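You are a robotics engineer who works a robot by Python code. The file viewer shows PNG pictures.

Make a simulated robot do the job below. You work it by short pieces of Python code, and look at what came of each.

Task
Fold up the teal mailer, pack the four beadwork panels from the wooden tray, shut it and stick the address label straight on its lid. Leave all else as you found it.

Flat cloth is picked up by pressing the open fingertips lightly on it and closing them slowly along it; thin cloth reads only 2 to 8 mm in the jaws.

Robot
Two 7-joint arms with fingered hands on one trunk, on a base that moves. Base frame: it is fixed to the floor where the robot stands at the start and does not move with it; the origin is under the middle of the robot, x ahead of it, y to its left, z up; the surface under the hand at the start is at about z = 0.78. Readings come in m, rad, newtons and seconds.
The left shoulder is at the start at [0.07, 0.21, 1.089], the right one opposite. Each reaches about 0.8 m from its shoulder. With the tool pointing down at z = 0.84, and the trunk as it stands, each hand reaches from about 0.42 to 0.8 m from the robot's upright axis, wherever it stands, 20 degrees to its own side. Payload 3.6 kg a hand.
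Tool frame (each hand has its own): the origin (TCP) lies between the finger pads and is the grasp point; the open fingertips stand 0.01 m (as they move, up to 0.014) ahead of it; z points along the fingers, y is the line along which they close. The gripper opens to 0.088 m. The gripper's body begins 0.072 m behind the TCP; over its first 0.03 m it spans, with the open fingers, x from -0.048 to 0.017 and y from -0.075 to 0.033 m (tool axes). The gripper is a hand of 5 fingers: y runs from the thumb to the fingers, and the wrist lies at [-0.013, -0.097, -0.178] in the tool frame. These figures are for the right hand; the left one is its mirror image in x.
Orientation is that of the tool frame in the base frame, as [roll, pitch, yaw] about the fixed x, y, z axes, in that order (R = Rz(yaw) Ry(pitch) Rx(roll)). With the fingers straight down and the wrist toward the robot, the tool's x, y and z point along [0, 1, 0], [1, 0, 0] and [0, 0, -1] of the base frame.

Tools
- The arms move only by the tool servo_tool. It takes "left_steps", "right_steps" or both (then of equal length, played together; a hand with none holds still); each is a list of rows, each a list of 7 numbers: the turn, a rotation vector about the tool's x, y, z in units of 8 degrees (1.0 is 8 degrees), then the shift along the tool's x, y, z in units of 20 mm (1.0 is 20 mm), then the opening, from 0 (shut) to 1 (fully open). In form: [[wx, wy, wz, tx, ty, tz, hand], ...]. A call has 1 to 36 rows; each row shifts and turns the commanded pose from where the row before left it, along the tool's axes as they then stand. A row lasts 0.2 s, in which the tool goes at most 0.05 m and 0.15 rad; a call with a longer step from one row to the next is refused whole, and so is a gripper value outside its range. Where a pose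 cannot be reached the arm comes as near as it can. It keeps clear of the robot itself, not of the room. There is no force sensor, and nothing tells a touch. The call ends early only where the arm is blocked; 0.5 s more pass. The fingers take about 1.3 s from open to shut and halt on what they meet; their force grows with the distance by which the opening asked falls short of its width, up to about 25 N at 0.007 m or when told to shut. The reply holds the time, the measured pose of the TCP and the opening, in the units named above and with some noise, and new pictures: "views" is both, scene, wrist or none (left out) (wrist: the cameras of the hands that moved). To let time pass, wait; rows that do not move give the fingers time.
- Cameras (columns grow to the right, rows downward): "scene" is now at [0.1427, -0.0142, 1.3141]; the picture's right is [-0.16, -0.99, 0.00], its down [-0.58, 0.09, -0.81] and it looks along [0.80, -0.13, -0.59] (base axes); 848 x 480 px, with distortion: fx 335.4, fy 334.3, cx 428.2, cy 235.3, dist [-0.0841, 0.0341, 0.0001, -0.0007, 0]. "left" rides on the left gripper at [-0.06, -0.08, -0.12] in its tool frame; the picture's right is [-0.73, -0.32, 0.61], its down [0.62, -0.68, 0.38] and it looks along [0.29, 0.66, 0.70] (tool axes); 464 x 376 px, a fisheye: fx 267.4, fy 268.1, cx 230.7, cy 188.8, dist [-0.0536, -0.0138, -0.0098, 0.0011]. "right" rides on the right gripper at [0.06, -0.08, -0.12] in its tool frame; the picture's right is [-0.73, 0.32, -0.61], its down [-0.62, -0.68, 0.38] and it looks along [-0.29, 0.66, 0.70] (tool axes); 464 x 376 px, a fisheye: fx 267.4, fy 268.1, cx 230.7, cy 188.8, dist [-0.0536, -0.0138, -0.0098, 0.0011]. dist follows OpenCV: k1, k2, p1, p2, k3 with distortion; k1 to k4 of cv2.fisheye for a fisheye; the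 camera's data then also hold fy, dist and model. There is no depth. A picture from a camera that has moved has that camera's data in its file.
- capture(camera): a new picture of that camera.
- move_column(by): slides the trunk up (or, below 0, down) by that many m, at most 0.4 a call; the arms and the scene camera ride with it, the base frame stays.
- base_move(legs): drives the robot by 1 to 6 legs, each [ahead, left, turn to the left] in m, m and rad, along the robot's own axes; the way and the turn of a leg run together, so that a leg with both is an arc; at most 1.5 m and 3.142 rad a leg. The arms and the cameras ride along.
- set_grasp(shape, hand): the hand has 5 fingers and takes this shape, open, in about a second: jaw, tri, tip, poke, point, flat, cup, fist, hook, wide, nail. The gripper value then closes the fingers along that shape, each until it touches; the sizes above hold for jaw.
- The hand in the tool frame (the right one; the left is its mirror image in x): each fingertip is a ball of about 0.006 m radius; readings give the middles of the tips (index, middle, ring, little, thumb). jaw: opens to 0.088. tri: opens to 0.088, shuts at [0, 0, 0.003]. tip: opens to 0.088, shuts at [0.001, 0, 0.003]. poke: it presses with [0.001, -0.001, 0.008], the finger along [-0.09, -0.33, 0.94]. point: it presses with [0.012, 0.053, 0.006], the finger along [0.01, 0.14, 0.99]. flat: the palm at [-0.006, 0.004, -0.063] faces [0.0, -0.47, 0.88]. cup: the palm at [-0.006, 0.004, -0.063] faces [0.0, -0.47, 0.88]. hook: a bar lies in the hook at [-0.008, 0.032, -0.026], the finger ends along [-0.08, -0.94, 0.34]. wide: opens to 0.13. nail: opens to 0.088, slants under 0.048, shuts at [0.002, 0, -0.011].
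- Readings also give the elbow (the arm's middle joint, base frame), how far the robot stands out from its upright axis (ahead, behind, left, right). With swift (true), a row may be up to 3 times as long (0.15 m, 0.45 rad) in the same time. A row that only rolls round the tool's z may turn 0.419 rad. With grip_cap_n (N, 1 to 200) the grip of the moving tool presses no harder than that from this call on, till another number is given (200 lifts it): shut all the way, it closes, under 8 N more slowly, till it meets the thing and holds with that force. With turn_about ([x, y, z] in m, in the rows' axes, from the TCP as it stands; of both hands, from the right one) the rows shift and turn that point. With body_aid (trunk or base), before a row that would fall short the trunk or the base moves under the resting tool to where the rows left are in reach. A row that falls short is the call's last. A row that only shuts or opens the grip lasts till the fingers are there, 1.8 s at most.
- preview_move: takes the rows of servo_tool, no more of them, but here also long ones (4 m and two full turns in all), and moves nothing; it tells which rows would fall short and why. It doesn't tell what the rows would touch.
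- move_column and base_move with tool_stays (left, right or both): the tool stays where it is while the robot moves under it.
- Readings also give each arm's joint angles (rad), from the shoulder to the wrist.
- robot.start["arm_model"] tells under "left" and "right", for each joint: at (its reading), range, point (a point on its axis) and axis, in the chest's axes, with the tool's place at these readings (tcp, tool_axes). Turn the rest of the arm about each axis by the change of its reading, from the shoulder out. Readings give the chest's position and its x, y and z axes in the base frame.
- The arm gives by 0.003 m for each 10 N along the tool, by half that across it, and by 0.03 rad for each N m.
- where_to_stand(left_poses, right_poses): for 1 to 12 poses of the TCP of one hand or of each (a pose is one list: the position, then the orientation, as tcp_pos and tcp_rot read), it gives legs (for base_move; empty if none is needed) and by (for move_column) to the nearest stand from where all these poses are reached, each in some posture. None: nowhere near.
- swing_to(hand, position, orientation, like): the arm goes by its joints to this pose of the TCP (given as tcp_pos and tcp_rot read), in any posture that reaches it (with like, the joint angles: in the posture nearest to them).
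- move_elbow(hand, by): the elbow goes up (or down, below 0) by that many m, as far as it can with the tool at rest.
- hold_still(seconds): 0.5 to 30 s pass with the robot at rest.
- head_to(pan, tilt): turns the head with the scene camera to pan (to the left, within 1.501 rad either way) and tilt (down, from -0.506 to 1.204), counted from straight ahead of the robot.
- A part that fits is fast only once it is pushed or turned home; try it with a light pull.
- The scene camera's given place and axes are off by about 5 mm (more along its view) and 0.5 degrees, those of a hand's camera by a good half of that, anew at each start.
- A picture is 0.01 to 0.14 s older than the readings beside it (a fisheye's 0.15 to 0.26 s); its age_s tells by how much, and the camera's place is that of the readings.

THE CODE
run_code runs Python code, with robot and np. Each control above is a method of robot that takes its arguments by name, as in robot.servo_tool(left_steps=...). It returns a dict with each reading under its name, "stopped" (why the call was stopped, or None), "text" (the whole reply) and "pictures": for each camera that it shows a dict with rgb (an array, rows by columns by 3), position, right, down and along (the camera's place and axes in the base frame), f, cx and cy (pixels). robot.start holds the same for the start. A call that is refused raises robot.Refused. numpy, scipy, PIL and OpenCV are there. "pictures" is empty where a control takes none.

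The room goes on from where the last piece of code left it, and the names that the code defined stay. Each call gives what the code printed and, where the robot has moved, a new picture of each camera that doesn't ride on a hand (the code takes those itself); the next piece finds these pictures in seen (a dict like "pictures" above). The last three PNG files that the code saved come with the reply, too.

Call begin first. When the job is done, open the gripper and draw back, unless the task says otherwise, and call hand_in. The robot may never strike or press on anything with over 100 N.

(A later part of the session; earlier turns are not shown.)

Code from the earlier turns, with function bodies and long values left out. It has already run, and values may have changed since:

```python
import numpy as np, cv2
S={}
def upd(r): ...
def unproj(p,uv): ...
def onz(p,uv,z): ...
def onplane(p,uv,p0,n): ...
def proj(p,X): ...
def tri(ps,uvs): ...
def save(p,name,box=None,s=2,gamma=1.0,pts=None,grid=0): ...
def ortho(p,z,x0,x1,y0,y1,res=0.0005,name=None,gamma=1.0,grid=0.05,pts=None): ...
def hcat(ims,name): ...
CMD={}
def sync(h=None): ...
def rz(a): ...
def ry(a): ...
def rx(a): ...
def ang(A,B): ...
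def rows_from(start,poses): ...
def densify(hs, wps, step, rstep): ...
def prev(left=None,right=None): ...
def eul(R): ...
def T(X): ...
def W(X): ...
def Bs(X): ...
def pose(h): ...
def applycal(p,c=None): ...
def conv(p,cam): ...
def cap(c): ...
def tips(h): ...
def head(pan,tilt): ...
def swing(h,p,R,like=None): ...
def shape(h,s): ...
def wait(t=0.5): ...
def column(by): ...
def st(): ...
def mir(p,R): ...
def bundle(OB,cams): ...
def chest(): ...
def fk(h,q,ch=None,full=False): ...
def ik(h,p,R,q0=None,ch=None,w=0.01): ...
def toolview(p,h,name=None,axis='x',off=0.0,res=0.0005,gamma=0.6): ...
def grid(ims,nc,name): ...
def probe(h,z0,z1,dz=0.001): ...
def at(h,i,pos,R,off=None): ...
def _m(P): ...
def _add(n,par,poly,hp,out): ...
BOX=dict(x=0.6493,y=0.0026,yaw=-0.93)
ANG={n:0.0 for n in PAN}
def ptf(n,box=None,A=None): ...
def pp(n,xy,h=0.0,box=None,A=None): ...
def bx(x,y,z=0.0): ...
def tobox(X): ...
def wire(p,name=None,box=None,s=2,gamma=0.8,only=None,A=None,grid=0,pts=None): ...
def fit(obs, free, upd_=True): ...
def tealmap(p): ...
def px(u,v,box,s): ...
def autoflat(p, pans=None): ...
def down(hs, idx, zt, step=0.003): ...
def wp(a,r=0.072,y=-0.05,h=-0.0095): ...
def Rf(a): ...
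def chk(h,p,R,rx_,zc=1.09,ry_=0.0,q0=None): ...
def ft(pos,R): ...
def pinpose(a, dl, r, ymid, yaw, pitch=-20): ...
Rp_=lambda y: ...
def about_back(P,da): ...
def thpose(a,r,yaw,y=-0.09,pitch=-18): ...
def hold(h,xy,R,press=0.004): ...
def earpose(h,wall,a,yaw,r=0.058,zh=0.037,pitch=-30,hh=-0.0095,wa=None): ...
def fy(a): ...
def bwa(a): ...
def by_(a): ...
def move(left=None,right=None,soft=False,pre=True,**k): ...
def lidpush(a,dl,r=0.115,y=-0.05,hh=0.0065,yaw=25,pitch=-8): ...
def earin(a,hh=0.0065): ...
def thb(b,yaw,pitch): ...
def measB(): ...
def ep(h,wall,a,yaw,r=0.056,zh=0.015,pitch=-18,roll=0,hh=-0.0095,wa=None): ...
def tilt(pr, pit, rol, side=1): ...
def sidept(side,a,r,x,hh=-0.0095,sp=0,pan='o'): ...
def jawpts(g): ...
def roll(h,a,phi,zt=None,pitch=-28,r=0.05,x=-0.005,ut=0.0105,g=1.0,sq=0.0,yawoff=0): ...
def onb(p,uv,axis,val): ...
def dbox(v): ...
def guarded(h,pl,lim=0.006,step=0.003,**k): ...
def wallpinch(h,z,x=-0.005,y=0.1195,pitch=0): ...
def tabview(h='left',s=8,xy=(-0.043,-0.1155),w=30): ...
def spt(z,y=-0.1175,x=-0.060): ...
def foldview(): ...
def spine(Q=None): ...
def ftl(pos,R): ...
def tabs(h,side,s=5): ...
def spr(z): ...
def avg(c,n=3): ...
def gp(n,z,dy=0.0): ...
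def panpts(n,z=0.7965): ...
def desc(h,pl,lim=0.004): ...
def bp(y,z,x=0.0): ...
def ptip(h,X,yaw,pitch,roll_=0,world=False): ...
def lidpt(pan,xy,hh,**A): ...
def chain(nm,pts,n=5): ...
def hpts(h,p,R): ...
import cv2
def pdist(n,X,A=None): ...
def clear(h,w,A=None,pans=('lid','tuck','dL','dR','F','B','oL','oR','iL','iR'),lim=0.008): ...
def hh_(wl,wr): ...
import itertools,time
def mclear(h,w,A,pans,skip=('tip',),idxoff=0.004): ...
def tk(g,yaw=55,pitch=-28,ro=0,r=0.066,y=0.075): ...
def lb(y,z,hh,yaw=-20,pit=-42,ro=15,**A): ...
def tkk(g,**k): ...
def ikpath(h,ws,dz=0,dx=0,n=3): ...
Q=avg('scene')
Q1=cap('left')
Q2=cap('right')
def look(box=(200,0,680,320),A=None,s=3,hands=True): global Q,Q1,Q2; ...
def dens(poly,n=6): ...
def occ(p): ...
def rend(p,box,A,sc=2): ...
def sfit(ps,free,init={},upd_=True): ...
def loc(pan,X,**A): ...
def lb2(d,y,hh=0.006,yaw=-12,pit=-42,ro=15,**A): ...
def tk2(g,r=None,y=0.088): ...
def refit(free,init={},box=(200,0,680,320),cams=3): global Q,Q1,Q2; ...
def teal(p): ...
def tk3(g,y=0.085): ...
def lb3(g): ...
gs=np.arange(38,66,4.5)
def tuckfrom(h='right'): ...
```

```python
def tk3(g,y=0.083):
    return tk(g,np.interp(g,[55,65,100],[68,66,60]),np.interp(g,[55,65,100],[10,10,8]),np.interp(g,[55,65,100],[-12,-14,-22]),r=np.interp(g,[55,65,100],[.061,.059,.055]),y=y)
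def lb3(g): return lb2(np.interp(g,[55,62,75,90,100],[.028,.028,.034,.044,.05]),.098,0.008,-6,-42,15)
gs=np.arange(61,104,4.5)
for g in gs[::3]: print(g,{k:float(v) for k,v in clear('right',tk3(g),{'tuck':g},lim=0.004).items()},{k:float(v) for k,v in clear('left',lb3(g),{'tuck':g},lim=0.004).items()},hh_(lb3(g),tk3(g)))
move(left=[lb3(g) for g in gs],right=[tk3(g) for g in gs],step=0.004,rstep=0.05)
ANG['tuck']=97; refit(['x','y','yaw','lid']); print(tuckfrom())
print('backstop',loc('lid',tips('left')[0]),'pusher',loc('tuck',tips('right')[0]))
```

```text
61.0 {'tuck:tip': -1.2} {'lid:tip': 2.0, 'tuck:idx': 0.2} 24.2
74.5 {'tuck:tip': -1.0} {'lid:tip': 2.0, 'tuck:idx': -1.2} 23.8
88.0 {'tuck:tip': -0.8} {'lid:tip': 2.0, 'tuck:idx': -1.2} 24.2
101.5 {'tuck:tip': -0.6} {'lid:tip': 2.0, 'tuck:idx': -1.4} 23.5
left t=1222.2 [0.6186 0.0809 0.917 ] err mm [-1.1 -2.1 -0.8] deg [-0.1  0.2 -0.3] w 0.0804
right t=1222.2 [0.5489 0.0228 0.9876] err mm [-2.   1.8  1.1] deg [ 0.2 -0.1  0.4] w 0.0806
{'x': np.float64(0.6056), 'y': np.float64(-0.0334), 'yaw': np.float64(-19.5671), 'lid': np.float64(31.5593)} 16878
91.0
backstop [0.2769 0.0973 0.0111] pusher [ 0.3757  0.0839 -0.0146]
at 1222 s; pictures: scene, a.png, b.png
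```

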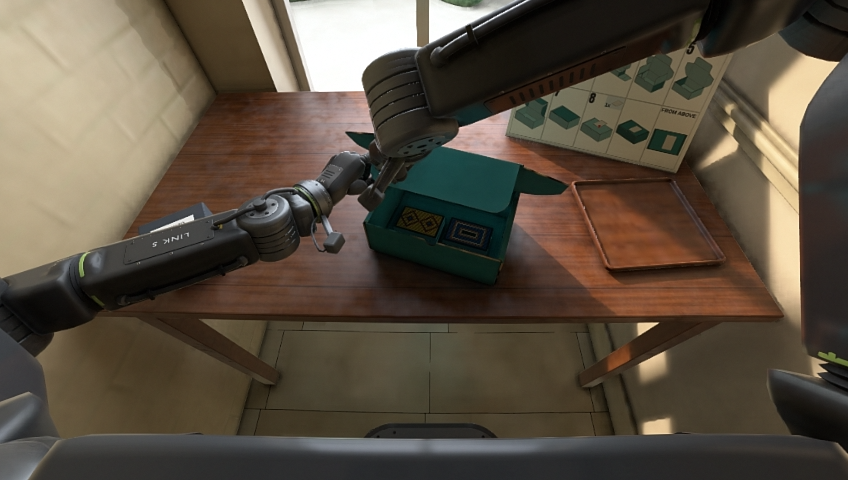

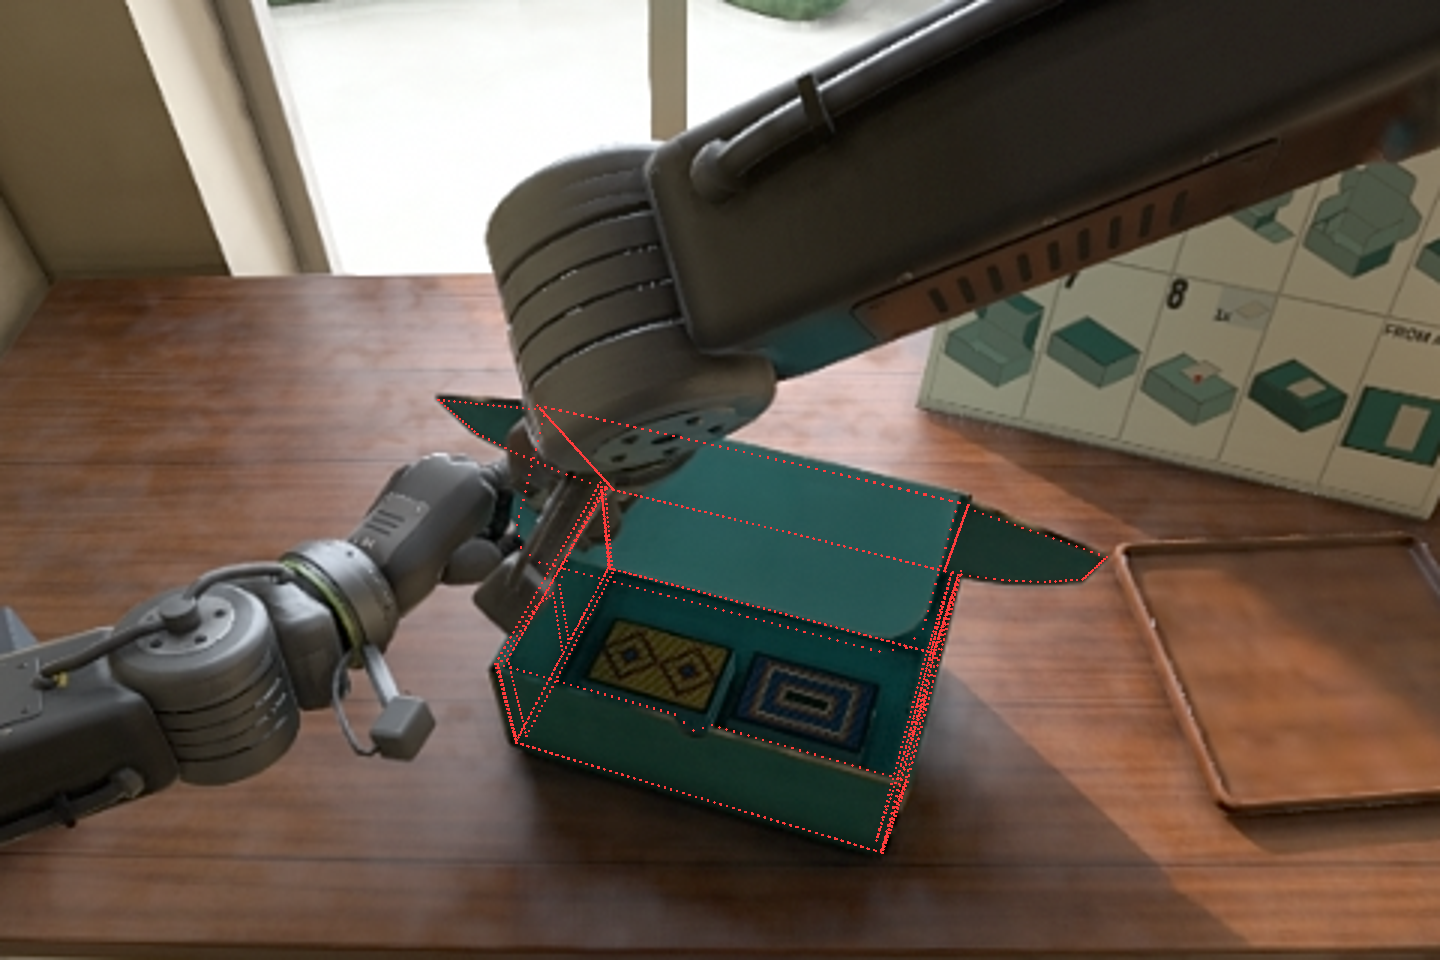

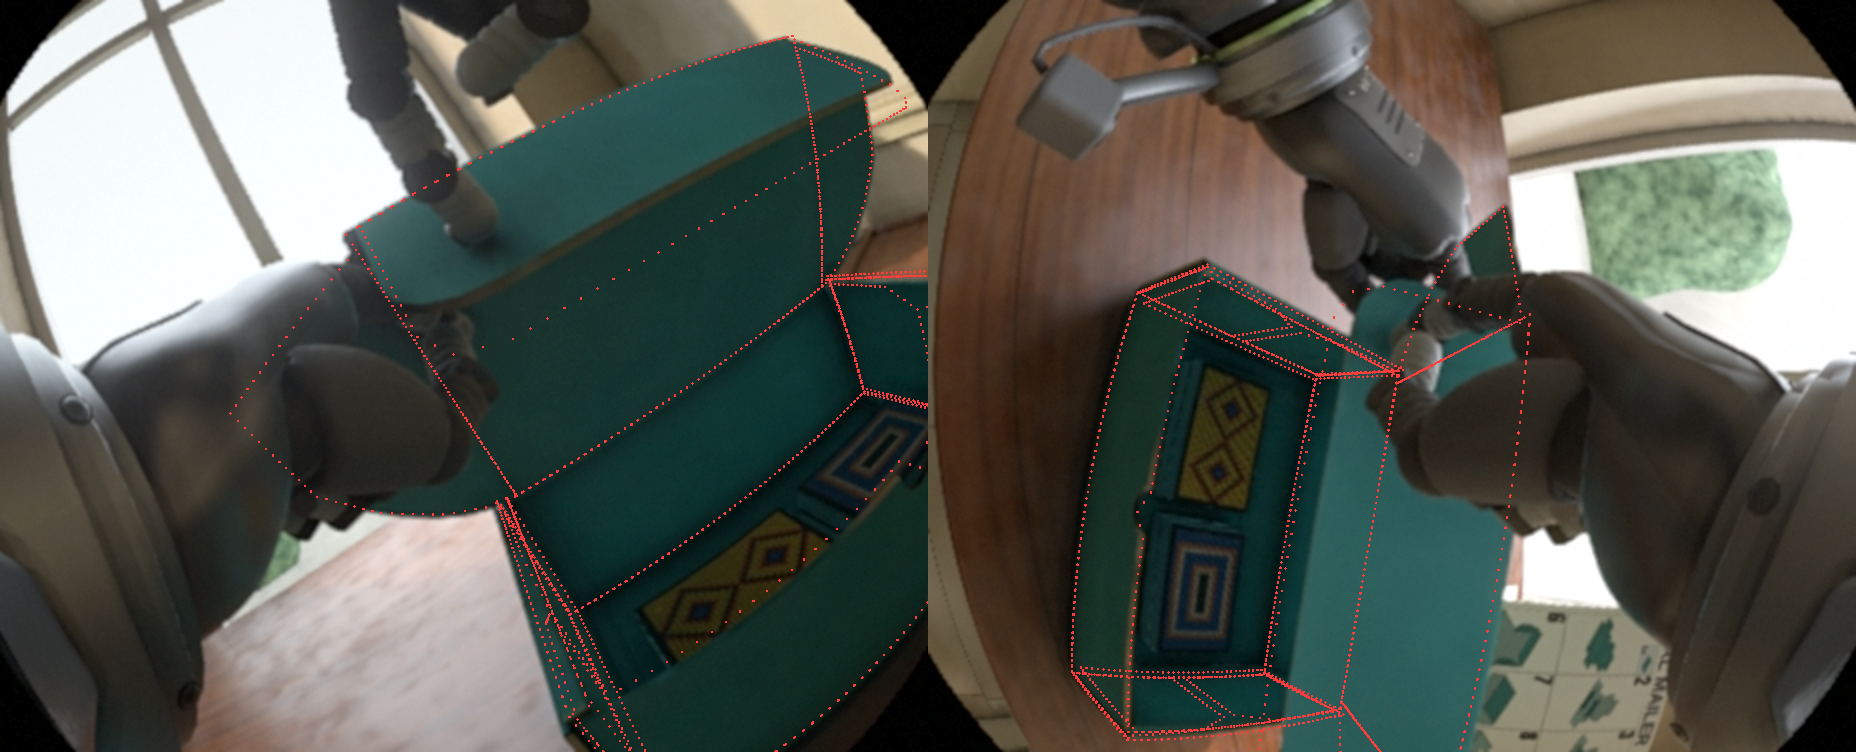

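```python
p,R=CMD['left'][:2]
move(left=[(p+dbox([-0.006,0.006,-0.012]),R),(p+dbox([-0.03,0.05,-0.018]),R)],step=0.006)
ANG['tuck']=90
move(right=[tk(g,60,8,-22,r=0.053,y=0.083) for g in(96,100,104,108)],step=0.004)
ANG['tuck']=100; refit(['x','y','yaw','lid']); print(tuckfrom())
```

```text
left t=1225.2 [0.6084 0.1391 0.8996] err mm [ 0.2 -1.  -0.2] deg [-0.1  0.2 -0.3] w 0.0804
right t=1226.5 [0.5557 0.0189 0.9752] err mm [-0.7  1.1  0.7] deg [ 0.3 -0.3  0.4] w 0.0807
{'x': np.float64(0.6062), 'y': np.float64(-0.0347), 'yaw': np.float64(-19.9011), 'lid': np.float64(31.8922)} 15362
104.0
at 1226 s; pictures: scene, a.png, b.png
```

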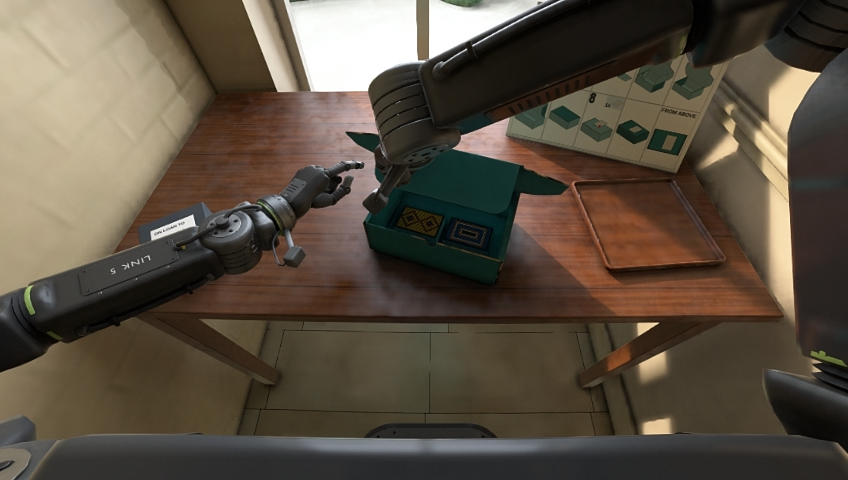

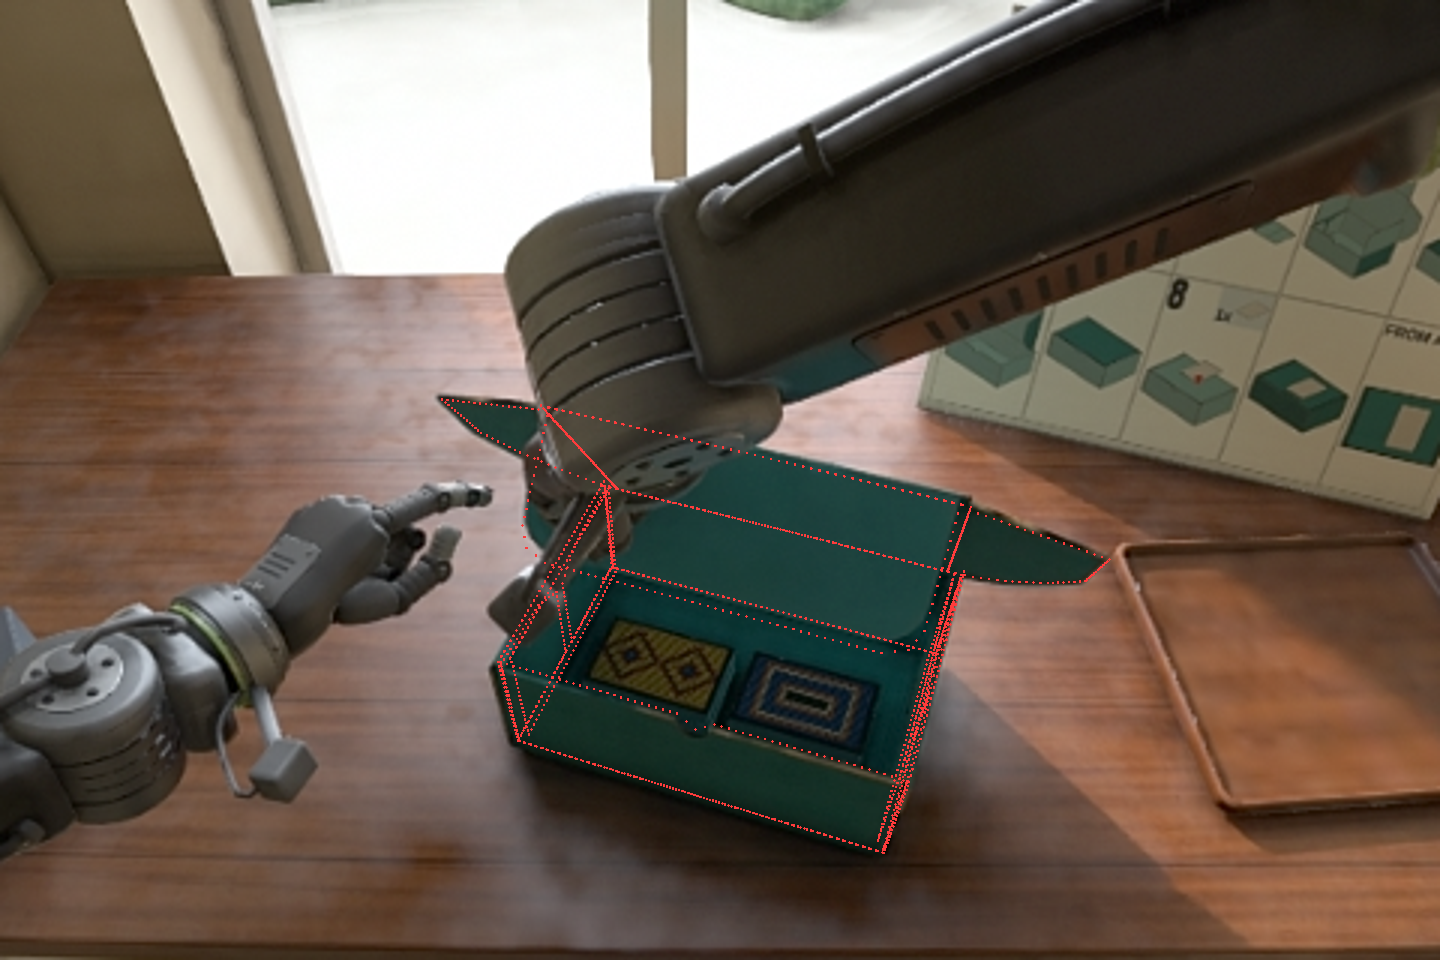

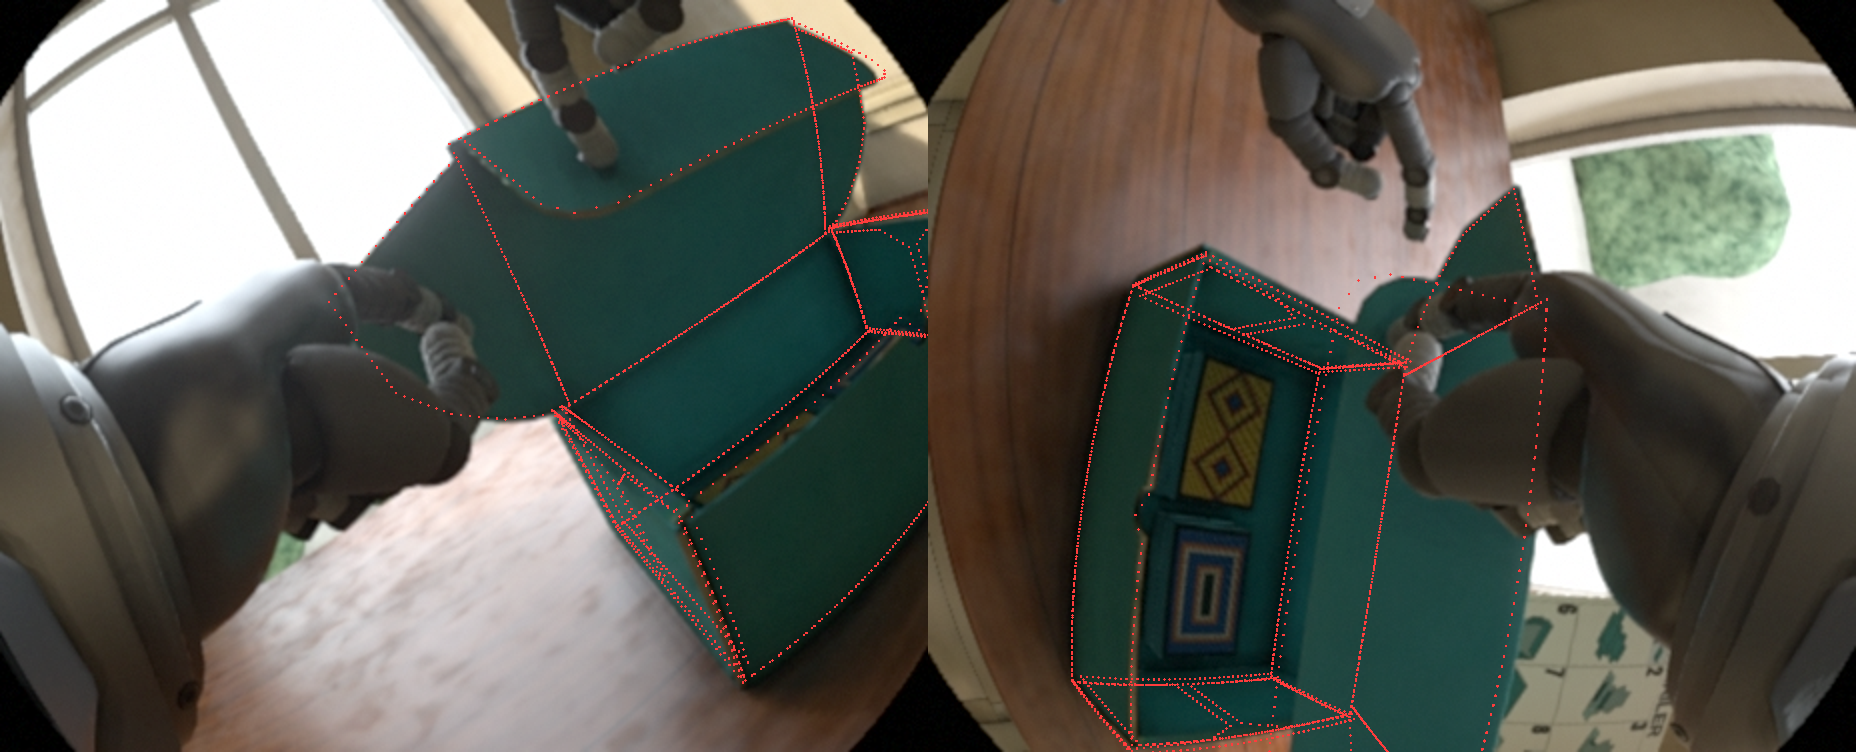

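```python
def tkl(l,g,r=0.055,y=0.083,o=(60,8,-22),hh=-0.009): return ptip('right',lidpt('tuck',(.3225+r,y),hh,tuck=g,lid=l),*o,world=True)
pl=[tkl(30,92),tkl(25,80),tkl(16,70,o=(62,8,-15)),tkl(8,62,o=(64,8,-8)),tkl(3,52,o=(66,8,-3),hh=-0.015),tkl(3,50,o=(66,8,0),hh=-0.04)]
move(right=pl,step=0.008)
move(right=[ptip('right',(0.0,-0.08,0.33),70,5,0),ptip('right',(-0.02,-0.24,0.28),70,0,0)],step=0.025)
refit(['x','y','yaw','lid','tuck'],dict(lid=6,tuck=63))
```

```text
right t=1231.9 [ 0.651  -0.0178  1.0942] err mm [ 0.7  1.4 -0.6] deg [-0.   0.2 -0.2] w 0.0807
right t=1236.0 [ 0.4764 -0.3013  1.062 ] err mm [-3.1  0.7 -0. ] deg [-0.1  0.3  0. ] w 0.0807
{'x': np.float64(0.6048), 'y': np.float64(-0.0329), 'yaw': np.float64(-19.9305), 'lid': np.float64(19.9943), 'tuck': np.float64(75.426)} 14901
at 1236 s; pictures: scene, a.png, b.png
```

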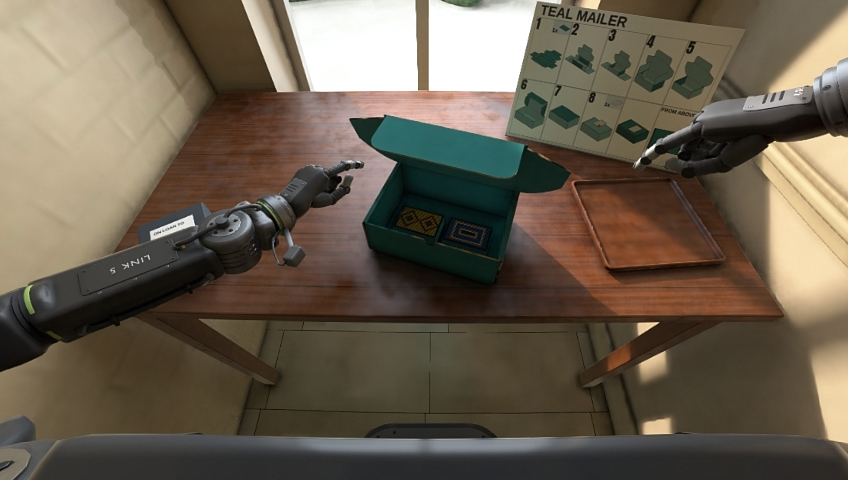

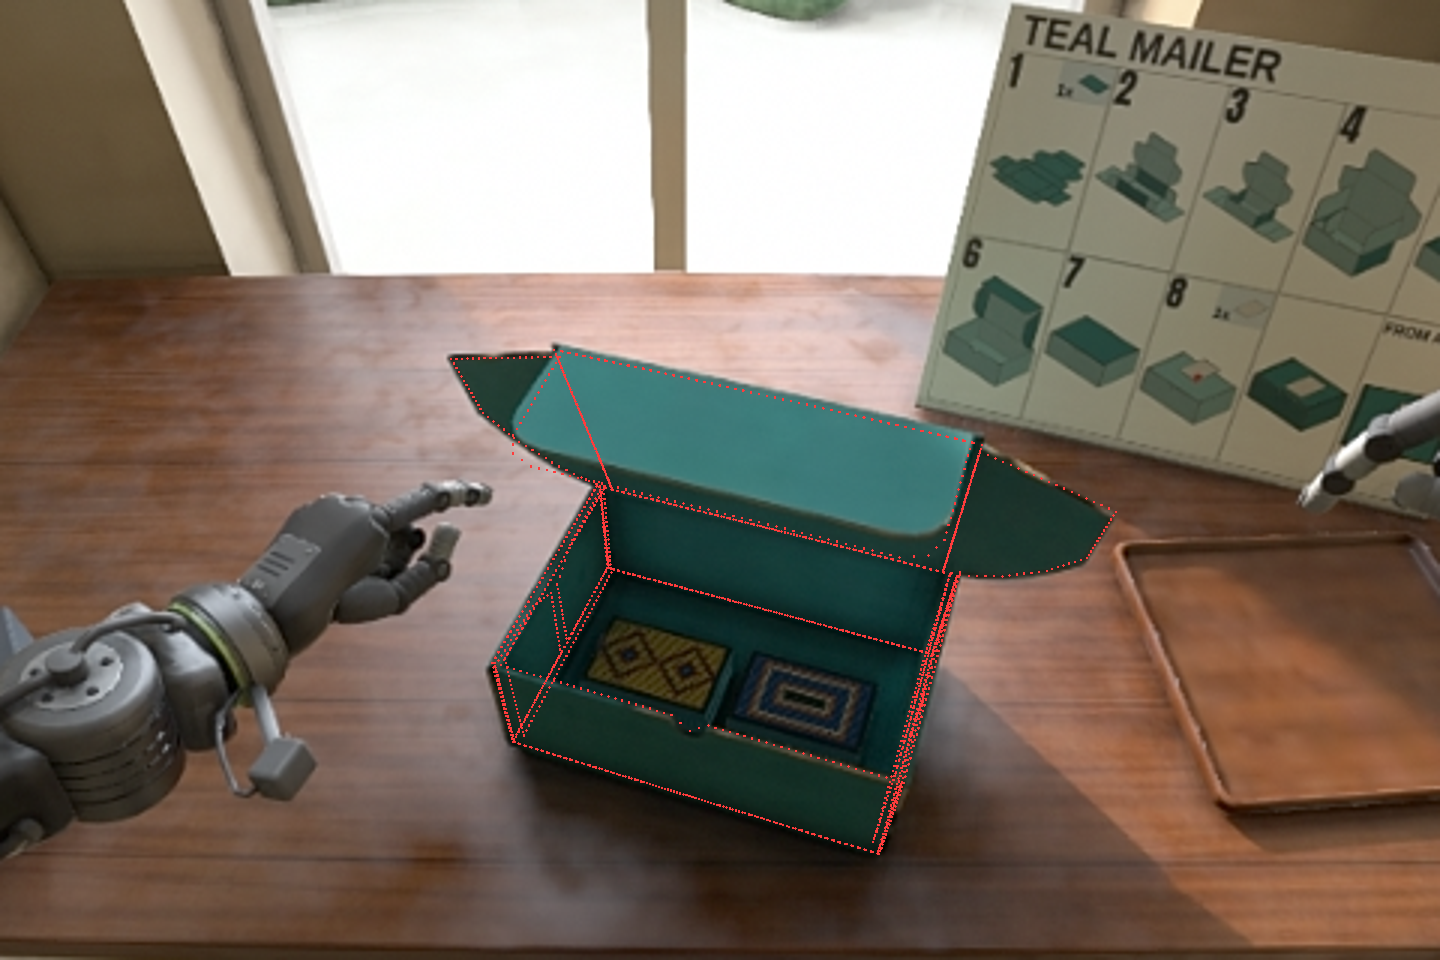

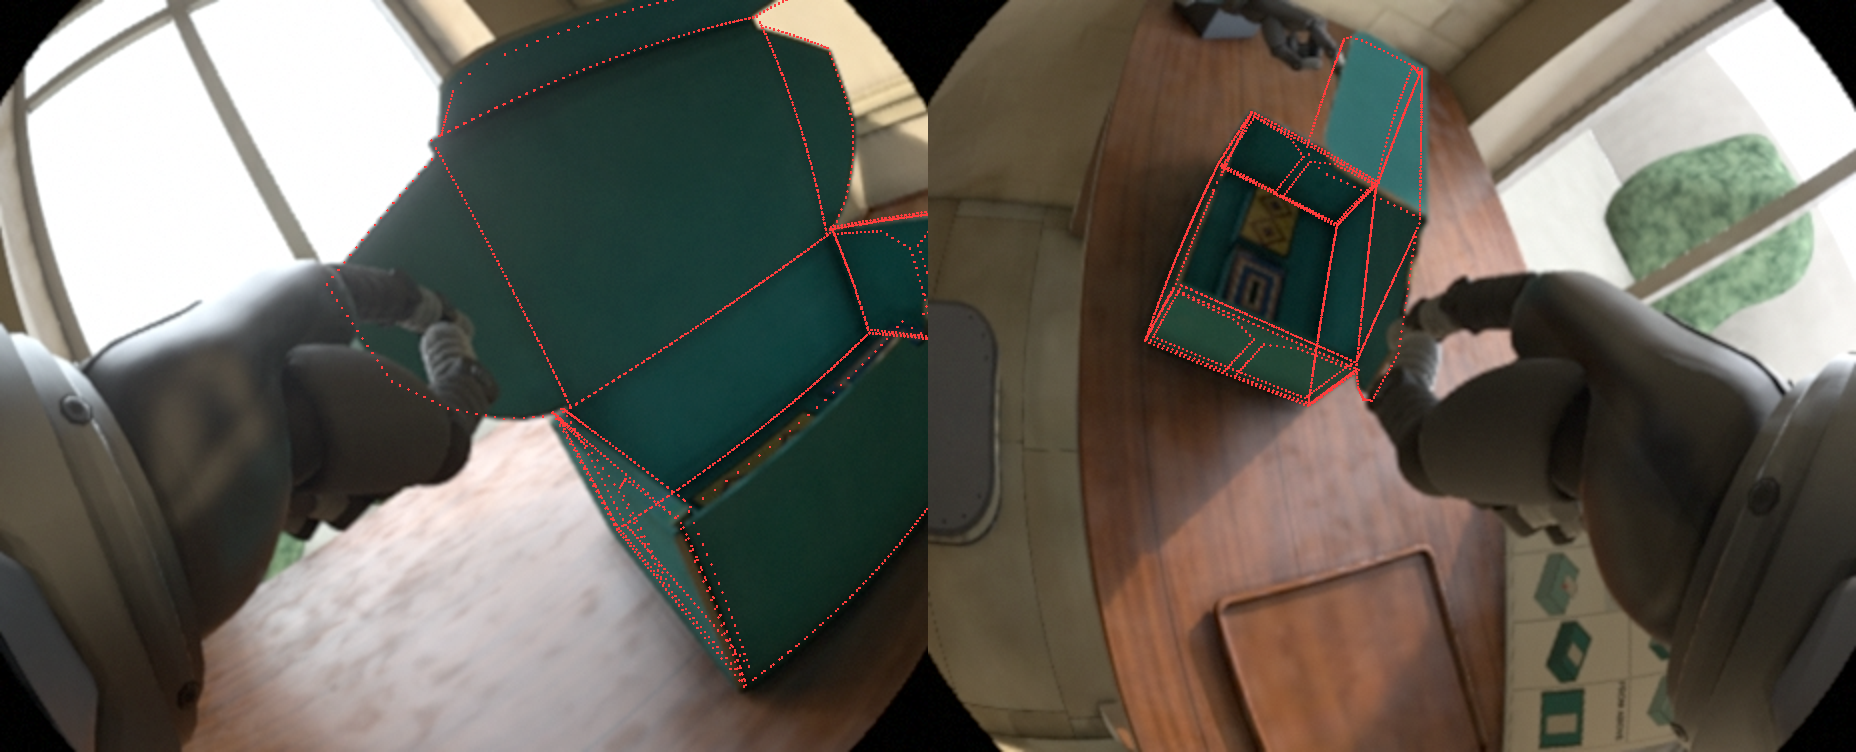

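```python
ANG['tuck']=70
wl=ptip('left',(-0.02,0.1195,0.11),-30,-5,0); wr=ptip('right',(-0.02,-0.1195,0.11),50,-5,0)
print(clear('left',wl),clear('right',wr))
Lp=[ptip('left',(-0.03,0.17,0.15),-15,-30,8),ptip('left',(-0.03,0.15,0.14),-22,-15,0),wl]
Rp=[ptip('right',(-0.04,-0.2,0.2),60,0,0),ptip('right',(-0.03,-0.15,0.14),55,-5,0),wr]
for a,b in zip(Lp,Rp): print(clear('left',a),clear('right',b))
ikpath('left',Lp); ikpath('right',Rp)
move(left=Lp,right=Rp,step=0.02)
print(tobox(tips('left')[0]),tobox(tips('right')[0]))
look()
```

```text
{} {}
{} {}
{} {}
{} {}
left [ 1.54  1.25 -1.96  2.06  0.08 -0.13  1.46] 0.0002 max j6 -0.13
left [ 2.15  0.96 -2.56  2.08  0.58 -0.2   1.18] 0.0001 max j6 -0.16
left [ 2.11  0.75 -2.54  1.95  1.51 -0.19  0.31] 0.0003 max j6 -0.17
right [ 1.97  1.56 -1.85  2.42  1.56 -1.01  0.18] 0.0 max j6 -1.01
right [ 1.77  1.4  -1.97  2.45  1.02 -0.78  0.64] 0.0 max j6 -0.78
right [ 1.65  1.22 -1.96  2.42  0.74 -0.83  0.98] 0.0 max j6 -0.79
left t=1239.3 [0.6008 0.1326 0.8879] err mm [ 0.2 -1.9  0.6] deg [-0.2  0.  -0.1] w 0.0804
right t=1239.3 [ 0.504  -0.1741  0.8873] err mm [-0.3  0.7  0. ] deg [-0.2  0.1  0.2] w 0.0807
WRIST left [2.133, 0.731, -2.569, 1.958, 1.491, -0.162, 0.354]
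[-0.0211  0.1174  0.1098] [-0.0224 -0.1195  0.1091]
at 1239 s; pictures: scene, a.png, b.png
```

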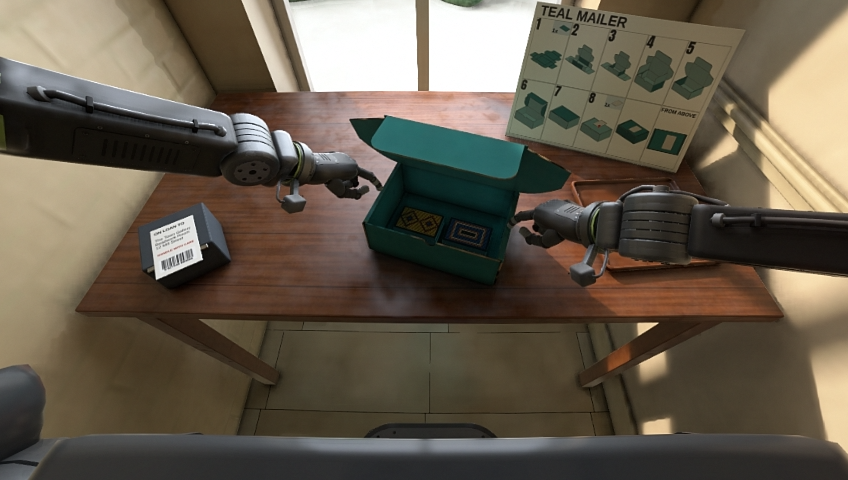

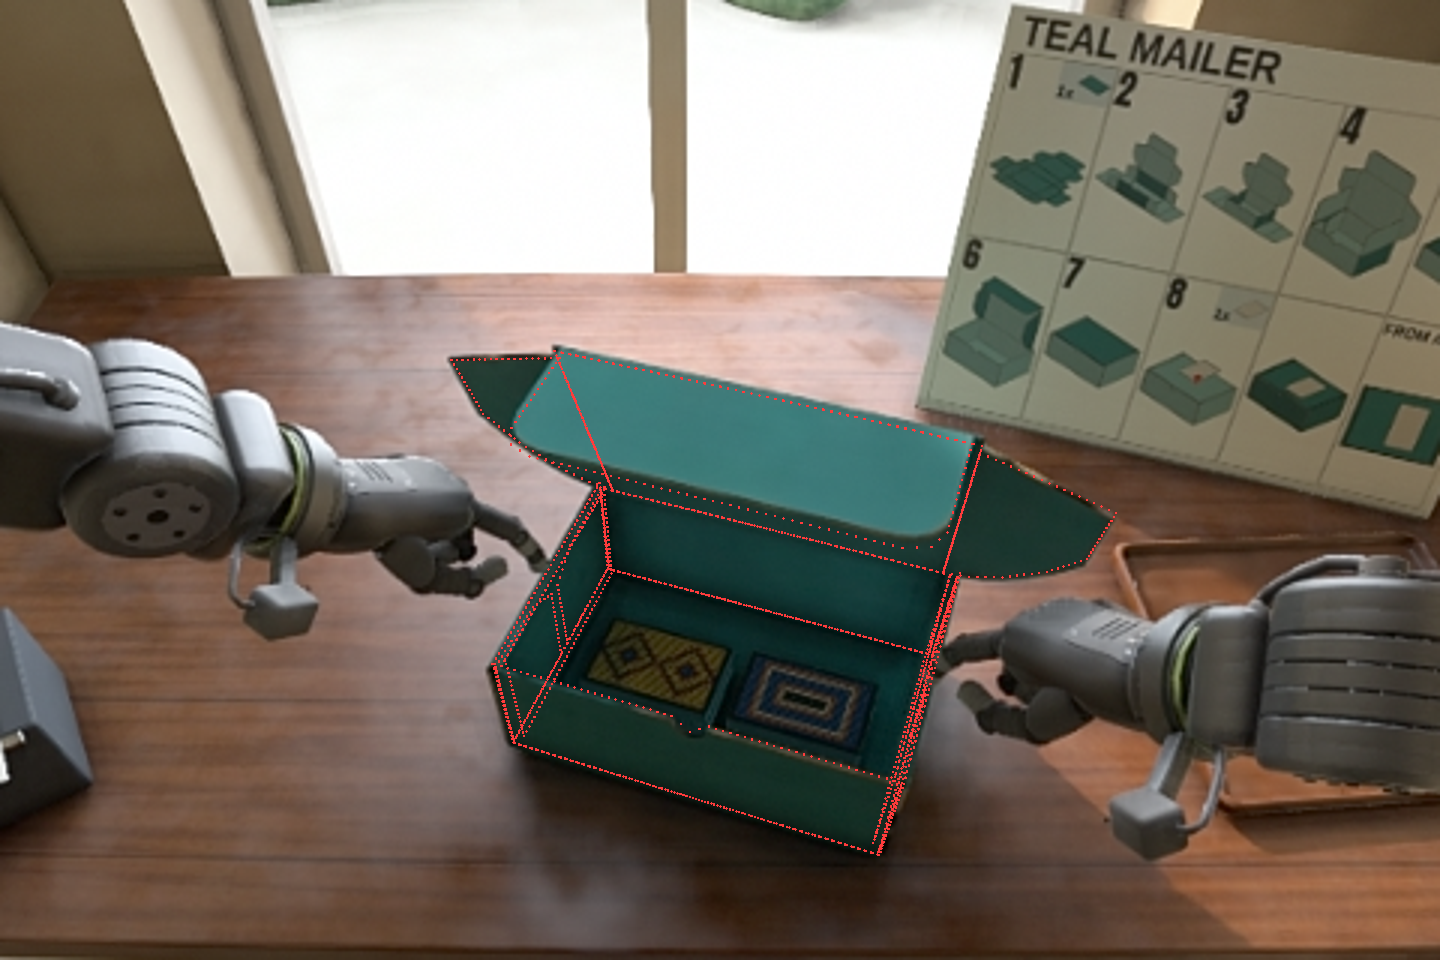

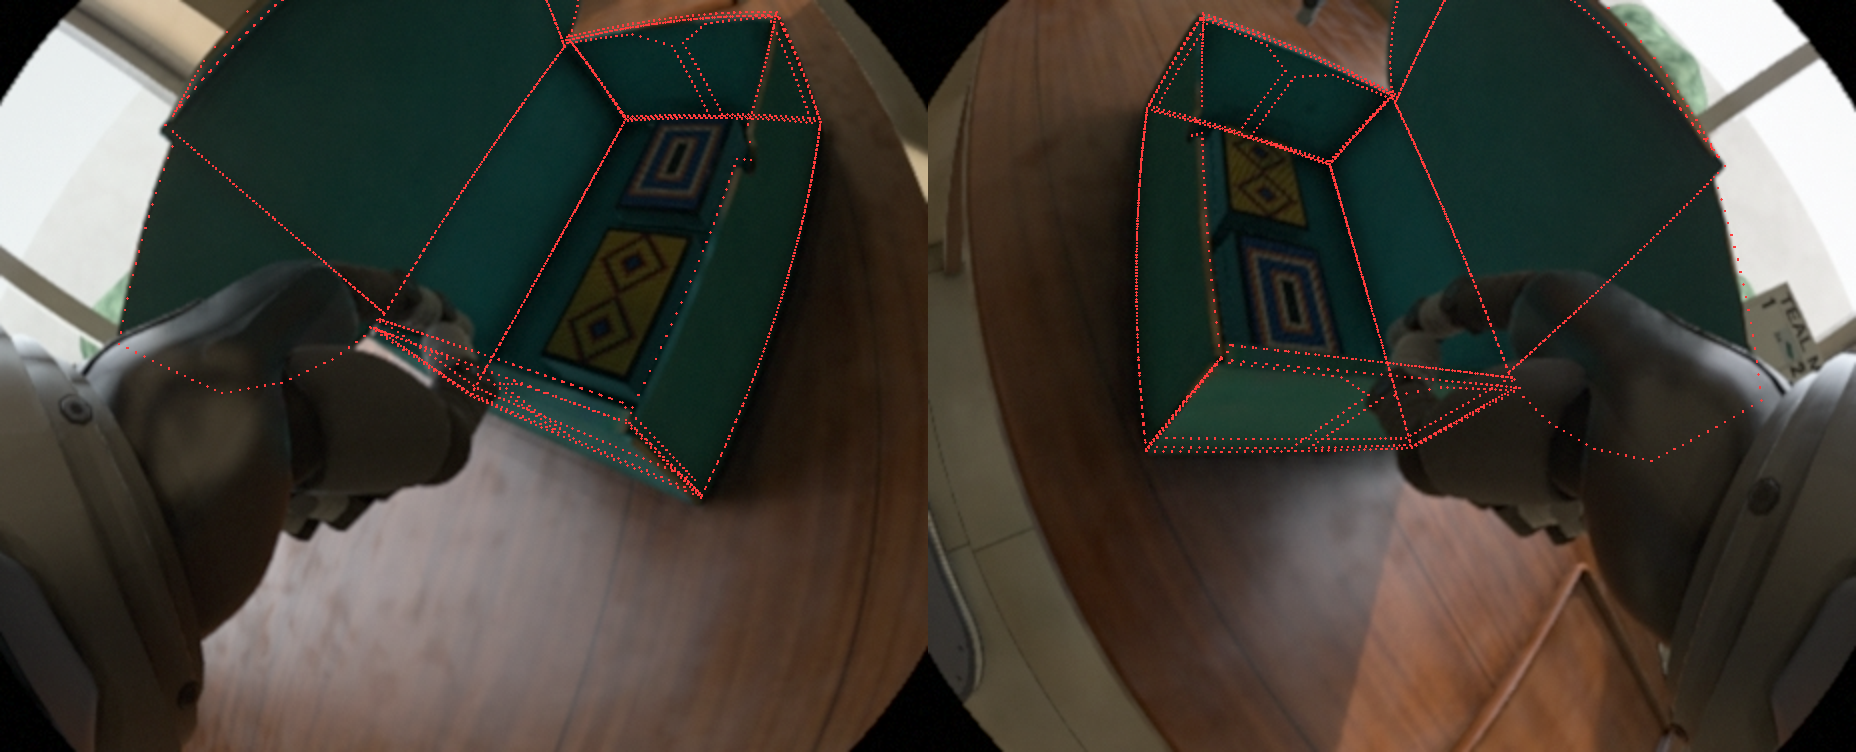

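```python
def wt(z): return ptip('left',(-0.02,0.1235,z),-32,8,0),ptip('right',(-0.018,-0.1195,z),52,0,0)
a,b=wt(0.104); move(left=[a],right=[b],step=0.01,rstep=0.06); print(S['left_joint angles'],S['right_joint angles'])
for z in(0.097,0.094,0.092,0.090,0.0885):
    a,b=wt(z); move(left=[a],right=[b],step=0.003,quiet=True,pre=False)
    print(z,[ (np.round(tobox(tips(h)[0]),4),np.round((pose(h)[0]-CMD[h][0])*1000,1)) for h in('left','right')])
look()
```

```text
left t=1240.8 [0.6056 0.1376 0.8924] err mm [ 1.9 -1.5 -1.1] deg [ 0.1  0.3 -0.1] w 0.0804
right t=1240.8 [ 0.5069 -0.1766  0.8861] err mm [-0.3  0.5  0.1] deg [-0.1  0.  -0.1] w 0.0807
[2.077, 0.682, -2.412, 1.84, 1.857, -0.508, 0.01] [1.775, 1.169, -2.056, 2.374, 0.904, -0.834, 0.89]
0.097 [(array([-0.0217,  0.1224,  0.0962]), array([ 0.1, -1. , -0. ])), (array([-0.0203, -0.12  ,  0.0975]), array([-0.4,  0.5,  1.2]))]
0.094 [(array([-0.0204,  0.1221,  0.092 ]), array([ 1.1, -1.7, -1.2])), (array([-0.02  , -0.1204,  0.095 ]), array([-0.3,  0.1,  1.6]))]
0.092 [(array([-0.0214,  0.122 ,  0.0907]), array([ 0.1, -1.5, -0.5])), (array([-0.0187, -0.1198,  0.0913]), array([ 1.1,  0.2, -0.1]))]
0.09 [(array([-0.0209,  0.1216,  0.0887]), array([ 0.5, -2. , -0.5])), (array([-0.019 , -0.1195,  0.0904]), array([0.9, 0.5, 1. ]))]
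0.0885 [(array([-0.0199,  0.1218,  0.0888]), array([ 0.2, -1.9,  0.7])), (array([-0.0207, -0.1204,  0.0879]), array([-0.9,  0.4,  0.6]))]
at 1245 s; pictures: scene, a.png, b.png
```

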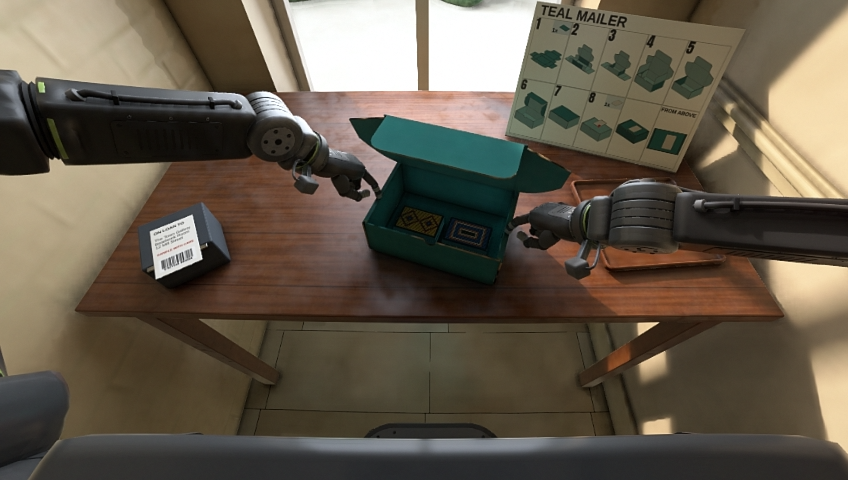

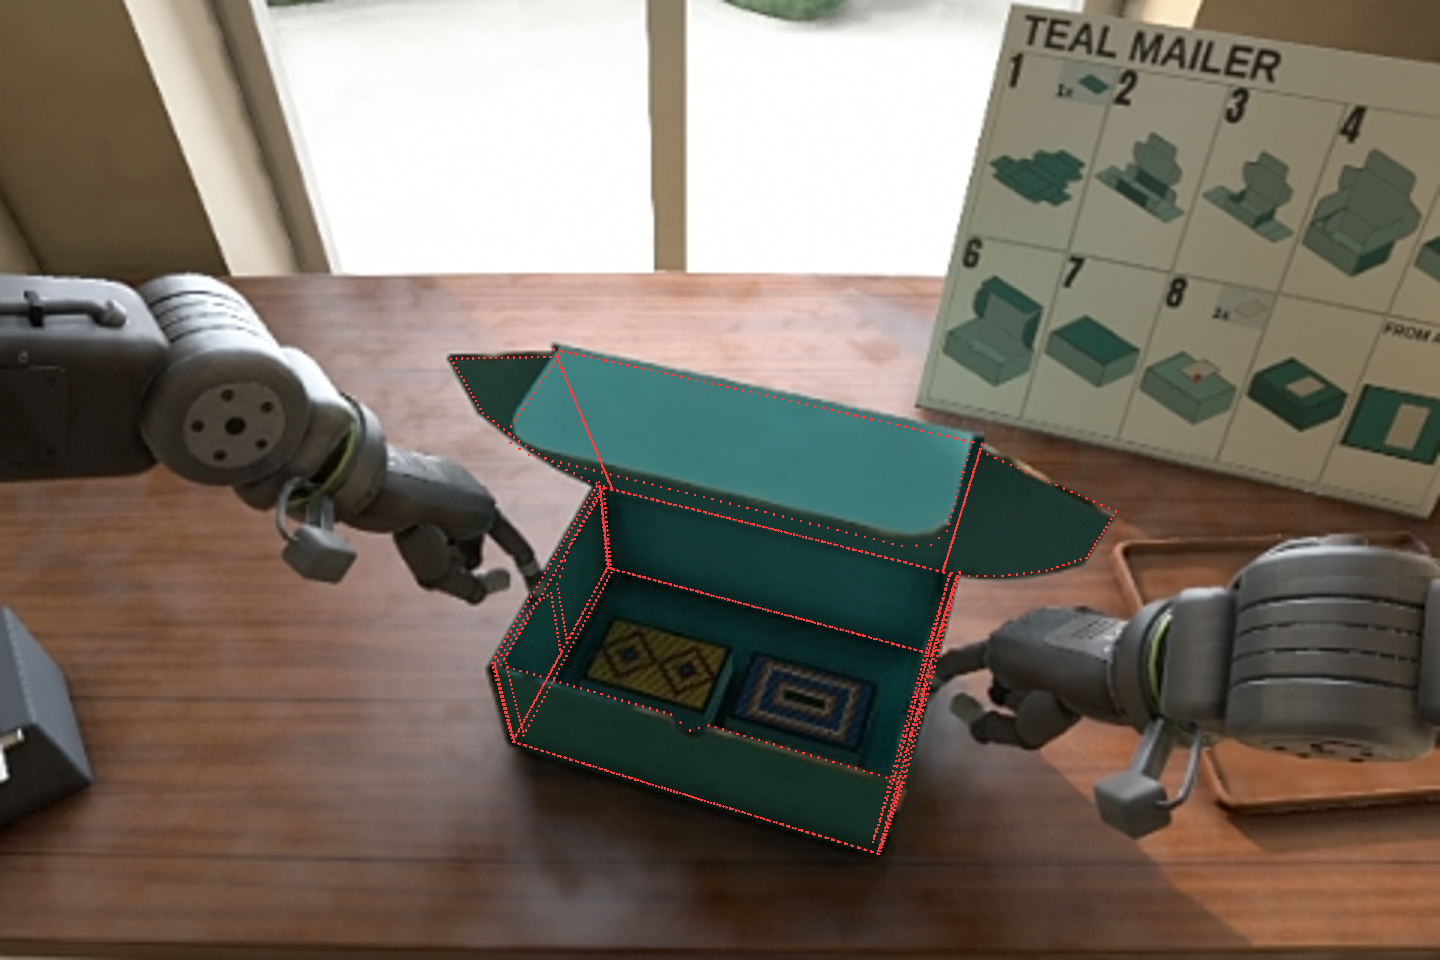

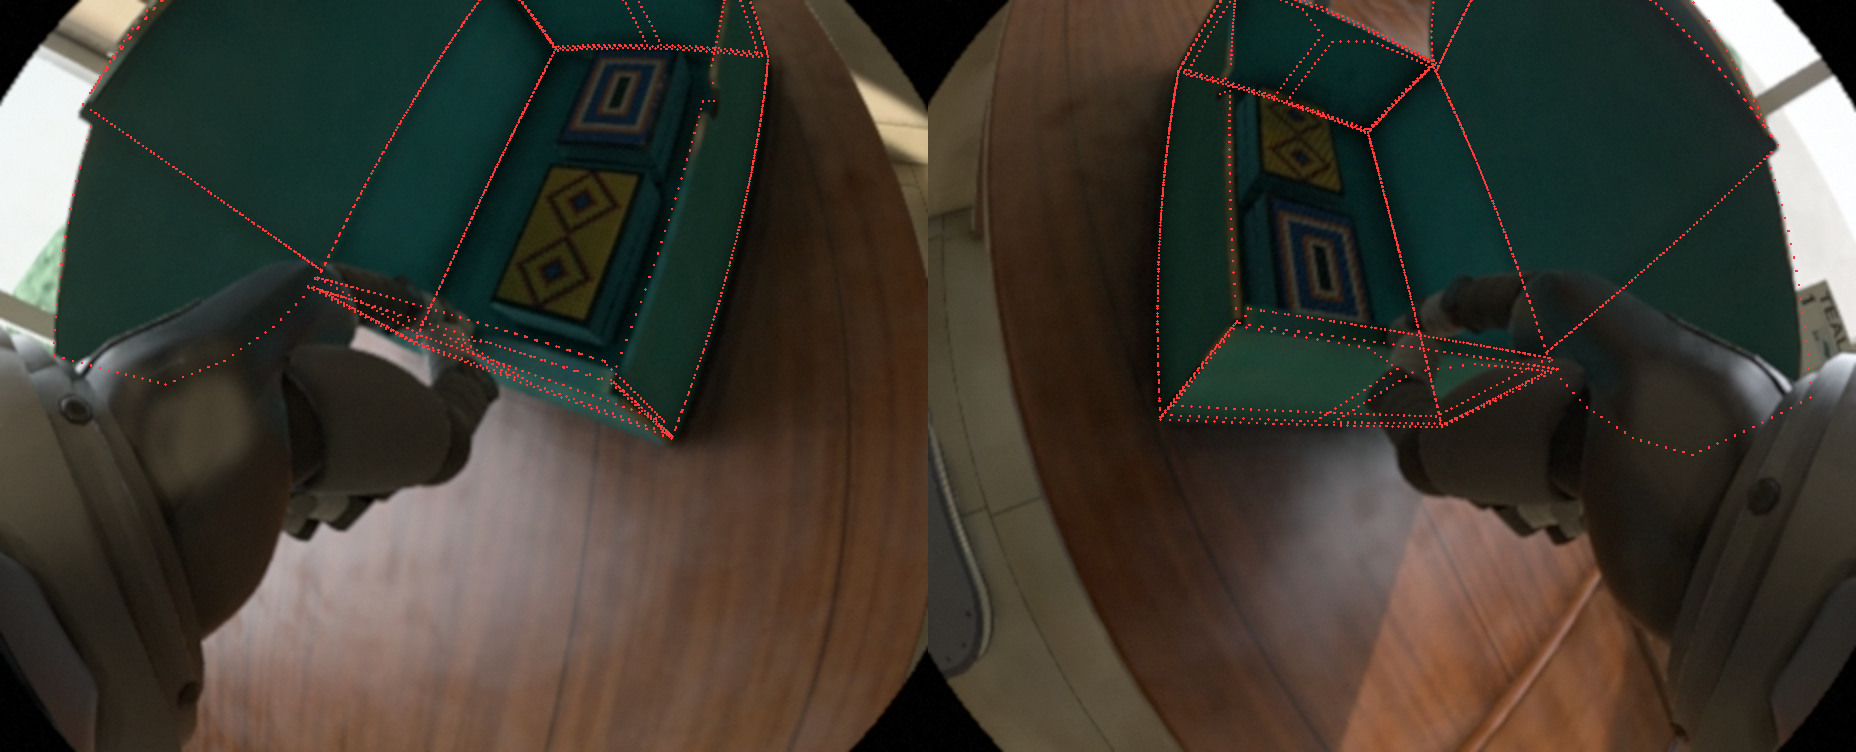

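```python
a,b=wt(0.0858); move(left=[a],right=[b],step=0.003,quiet=True,pre=False)
print([ (np.round(tobox(tips(h)[0]),4),np.round((pose(h)[0]-CMD[h][0])*1000,1)) for h in('left','right')])
B0=dict(BOX); B1=dict(x=0.575,y=-0.008,yaw=0.0); Lp=[];Rp=[]
for t in np.linspace(0,1,9)[1:]:
    BOX.update({k:B0[k]+(B1[k]-B0[k])*t for k in B0})
    Lp.append(ptip('left',(-0.02,0.1235,0.0858),-32-20*t,8,0)); Rp.append(ptip('right',(-0.018,-0.1195,0.0858),52-10*t,0,0))
move(left=Lp,right=Rp,step=0.005)
move(left=[(CMD['left'][0]+[0,0.005,0.025],)],right=[(CMD['right'][0]+[0,-0.005,0.025],)],step=0.008)
refit(['x','y','yaw','lid','tuck'])
```

```text
[(array([-0.0207,  0.121 ,  0.0878]), array([-0.3, -1.3,  2. ])), (array([-0.0206, -0.119 ,  0.0879]), array([-0.2,  1.5,  3. ]))]
left t=1249.9 [0.5314 0.1633 0.8761] err mm [ 0.7 -1.2  0.8] deg [-0.1  0.2 -0. ] w 0.0807
right t=1249.9 [ 0.5231 -0.17    0.8678] err mm [-1.1  1.8  0. ] deg [0.  0.1 0.1] w 0.0804
left t=1251.3 [0.5294 0.1686 0.9012] err mm [-1.2 -0.9  0.9] deg [-0.1  0.3  0. ] w 0.0807
right t=1251.3 [ 0.5238 -0.1762  0.8917] err mm [-0.4  0.6 -1.1] deg [0.  0.1 0. ] w 0.0804
{'x': np.float64(0.6058), 'y': np.float64(-0.033), 'yaw': np.float64(-20.0653), 'lid': np.float64(20.4787), 'tuck': np.float64(154.4675)} 14889
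at 1251 s; pictures: scene, a.png, b.png
```

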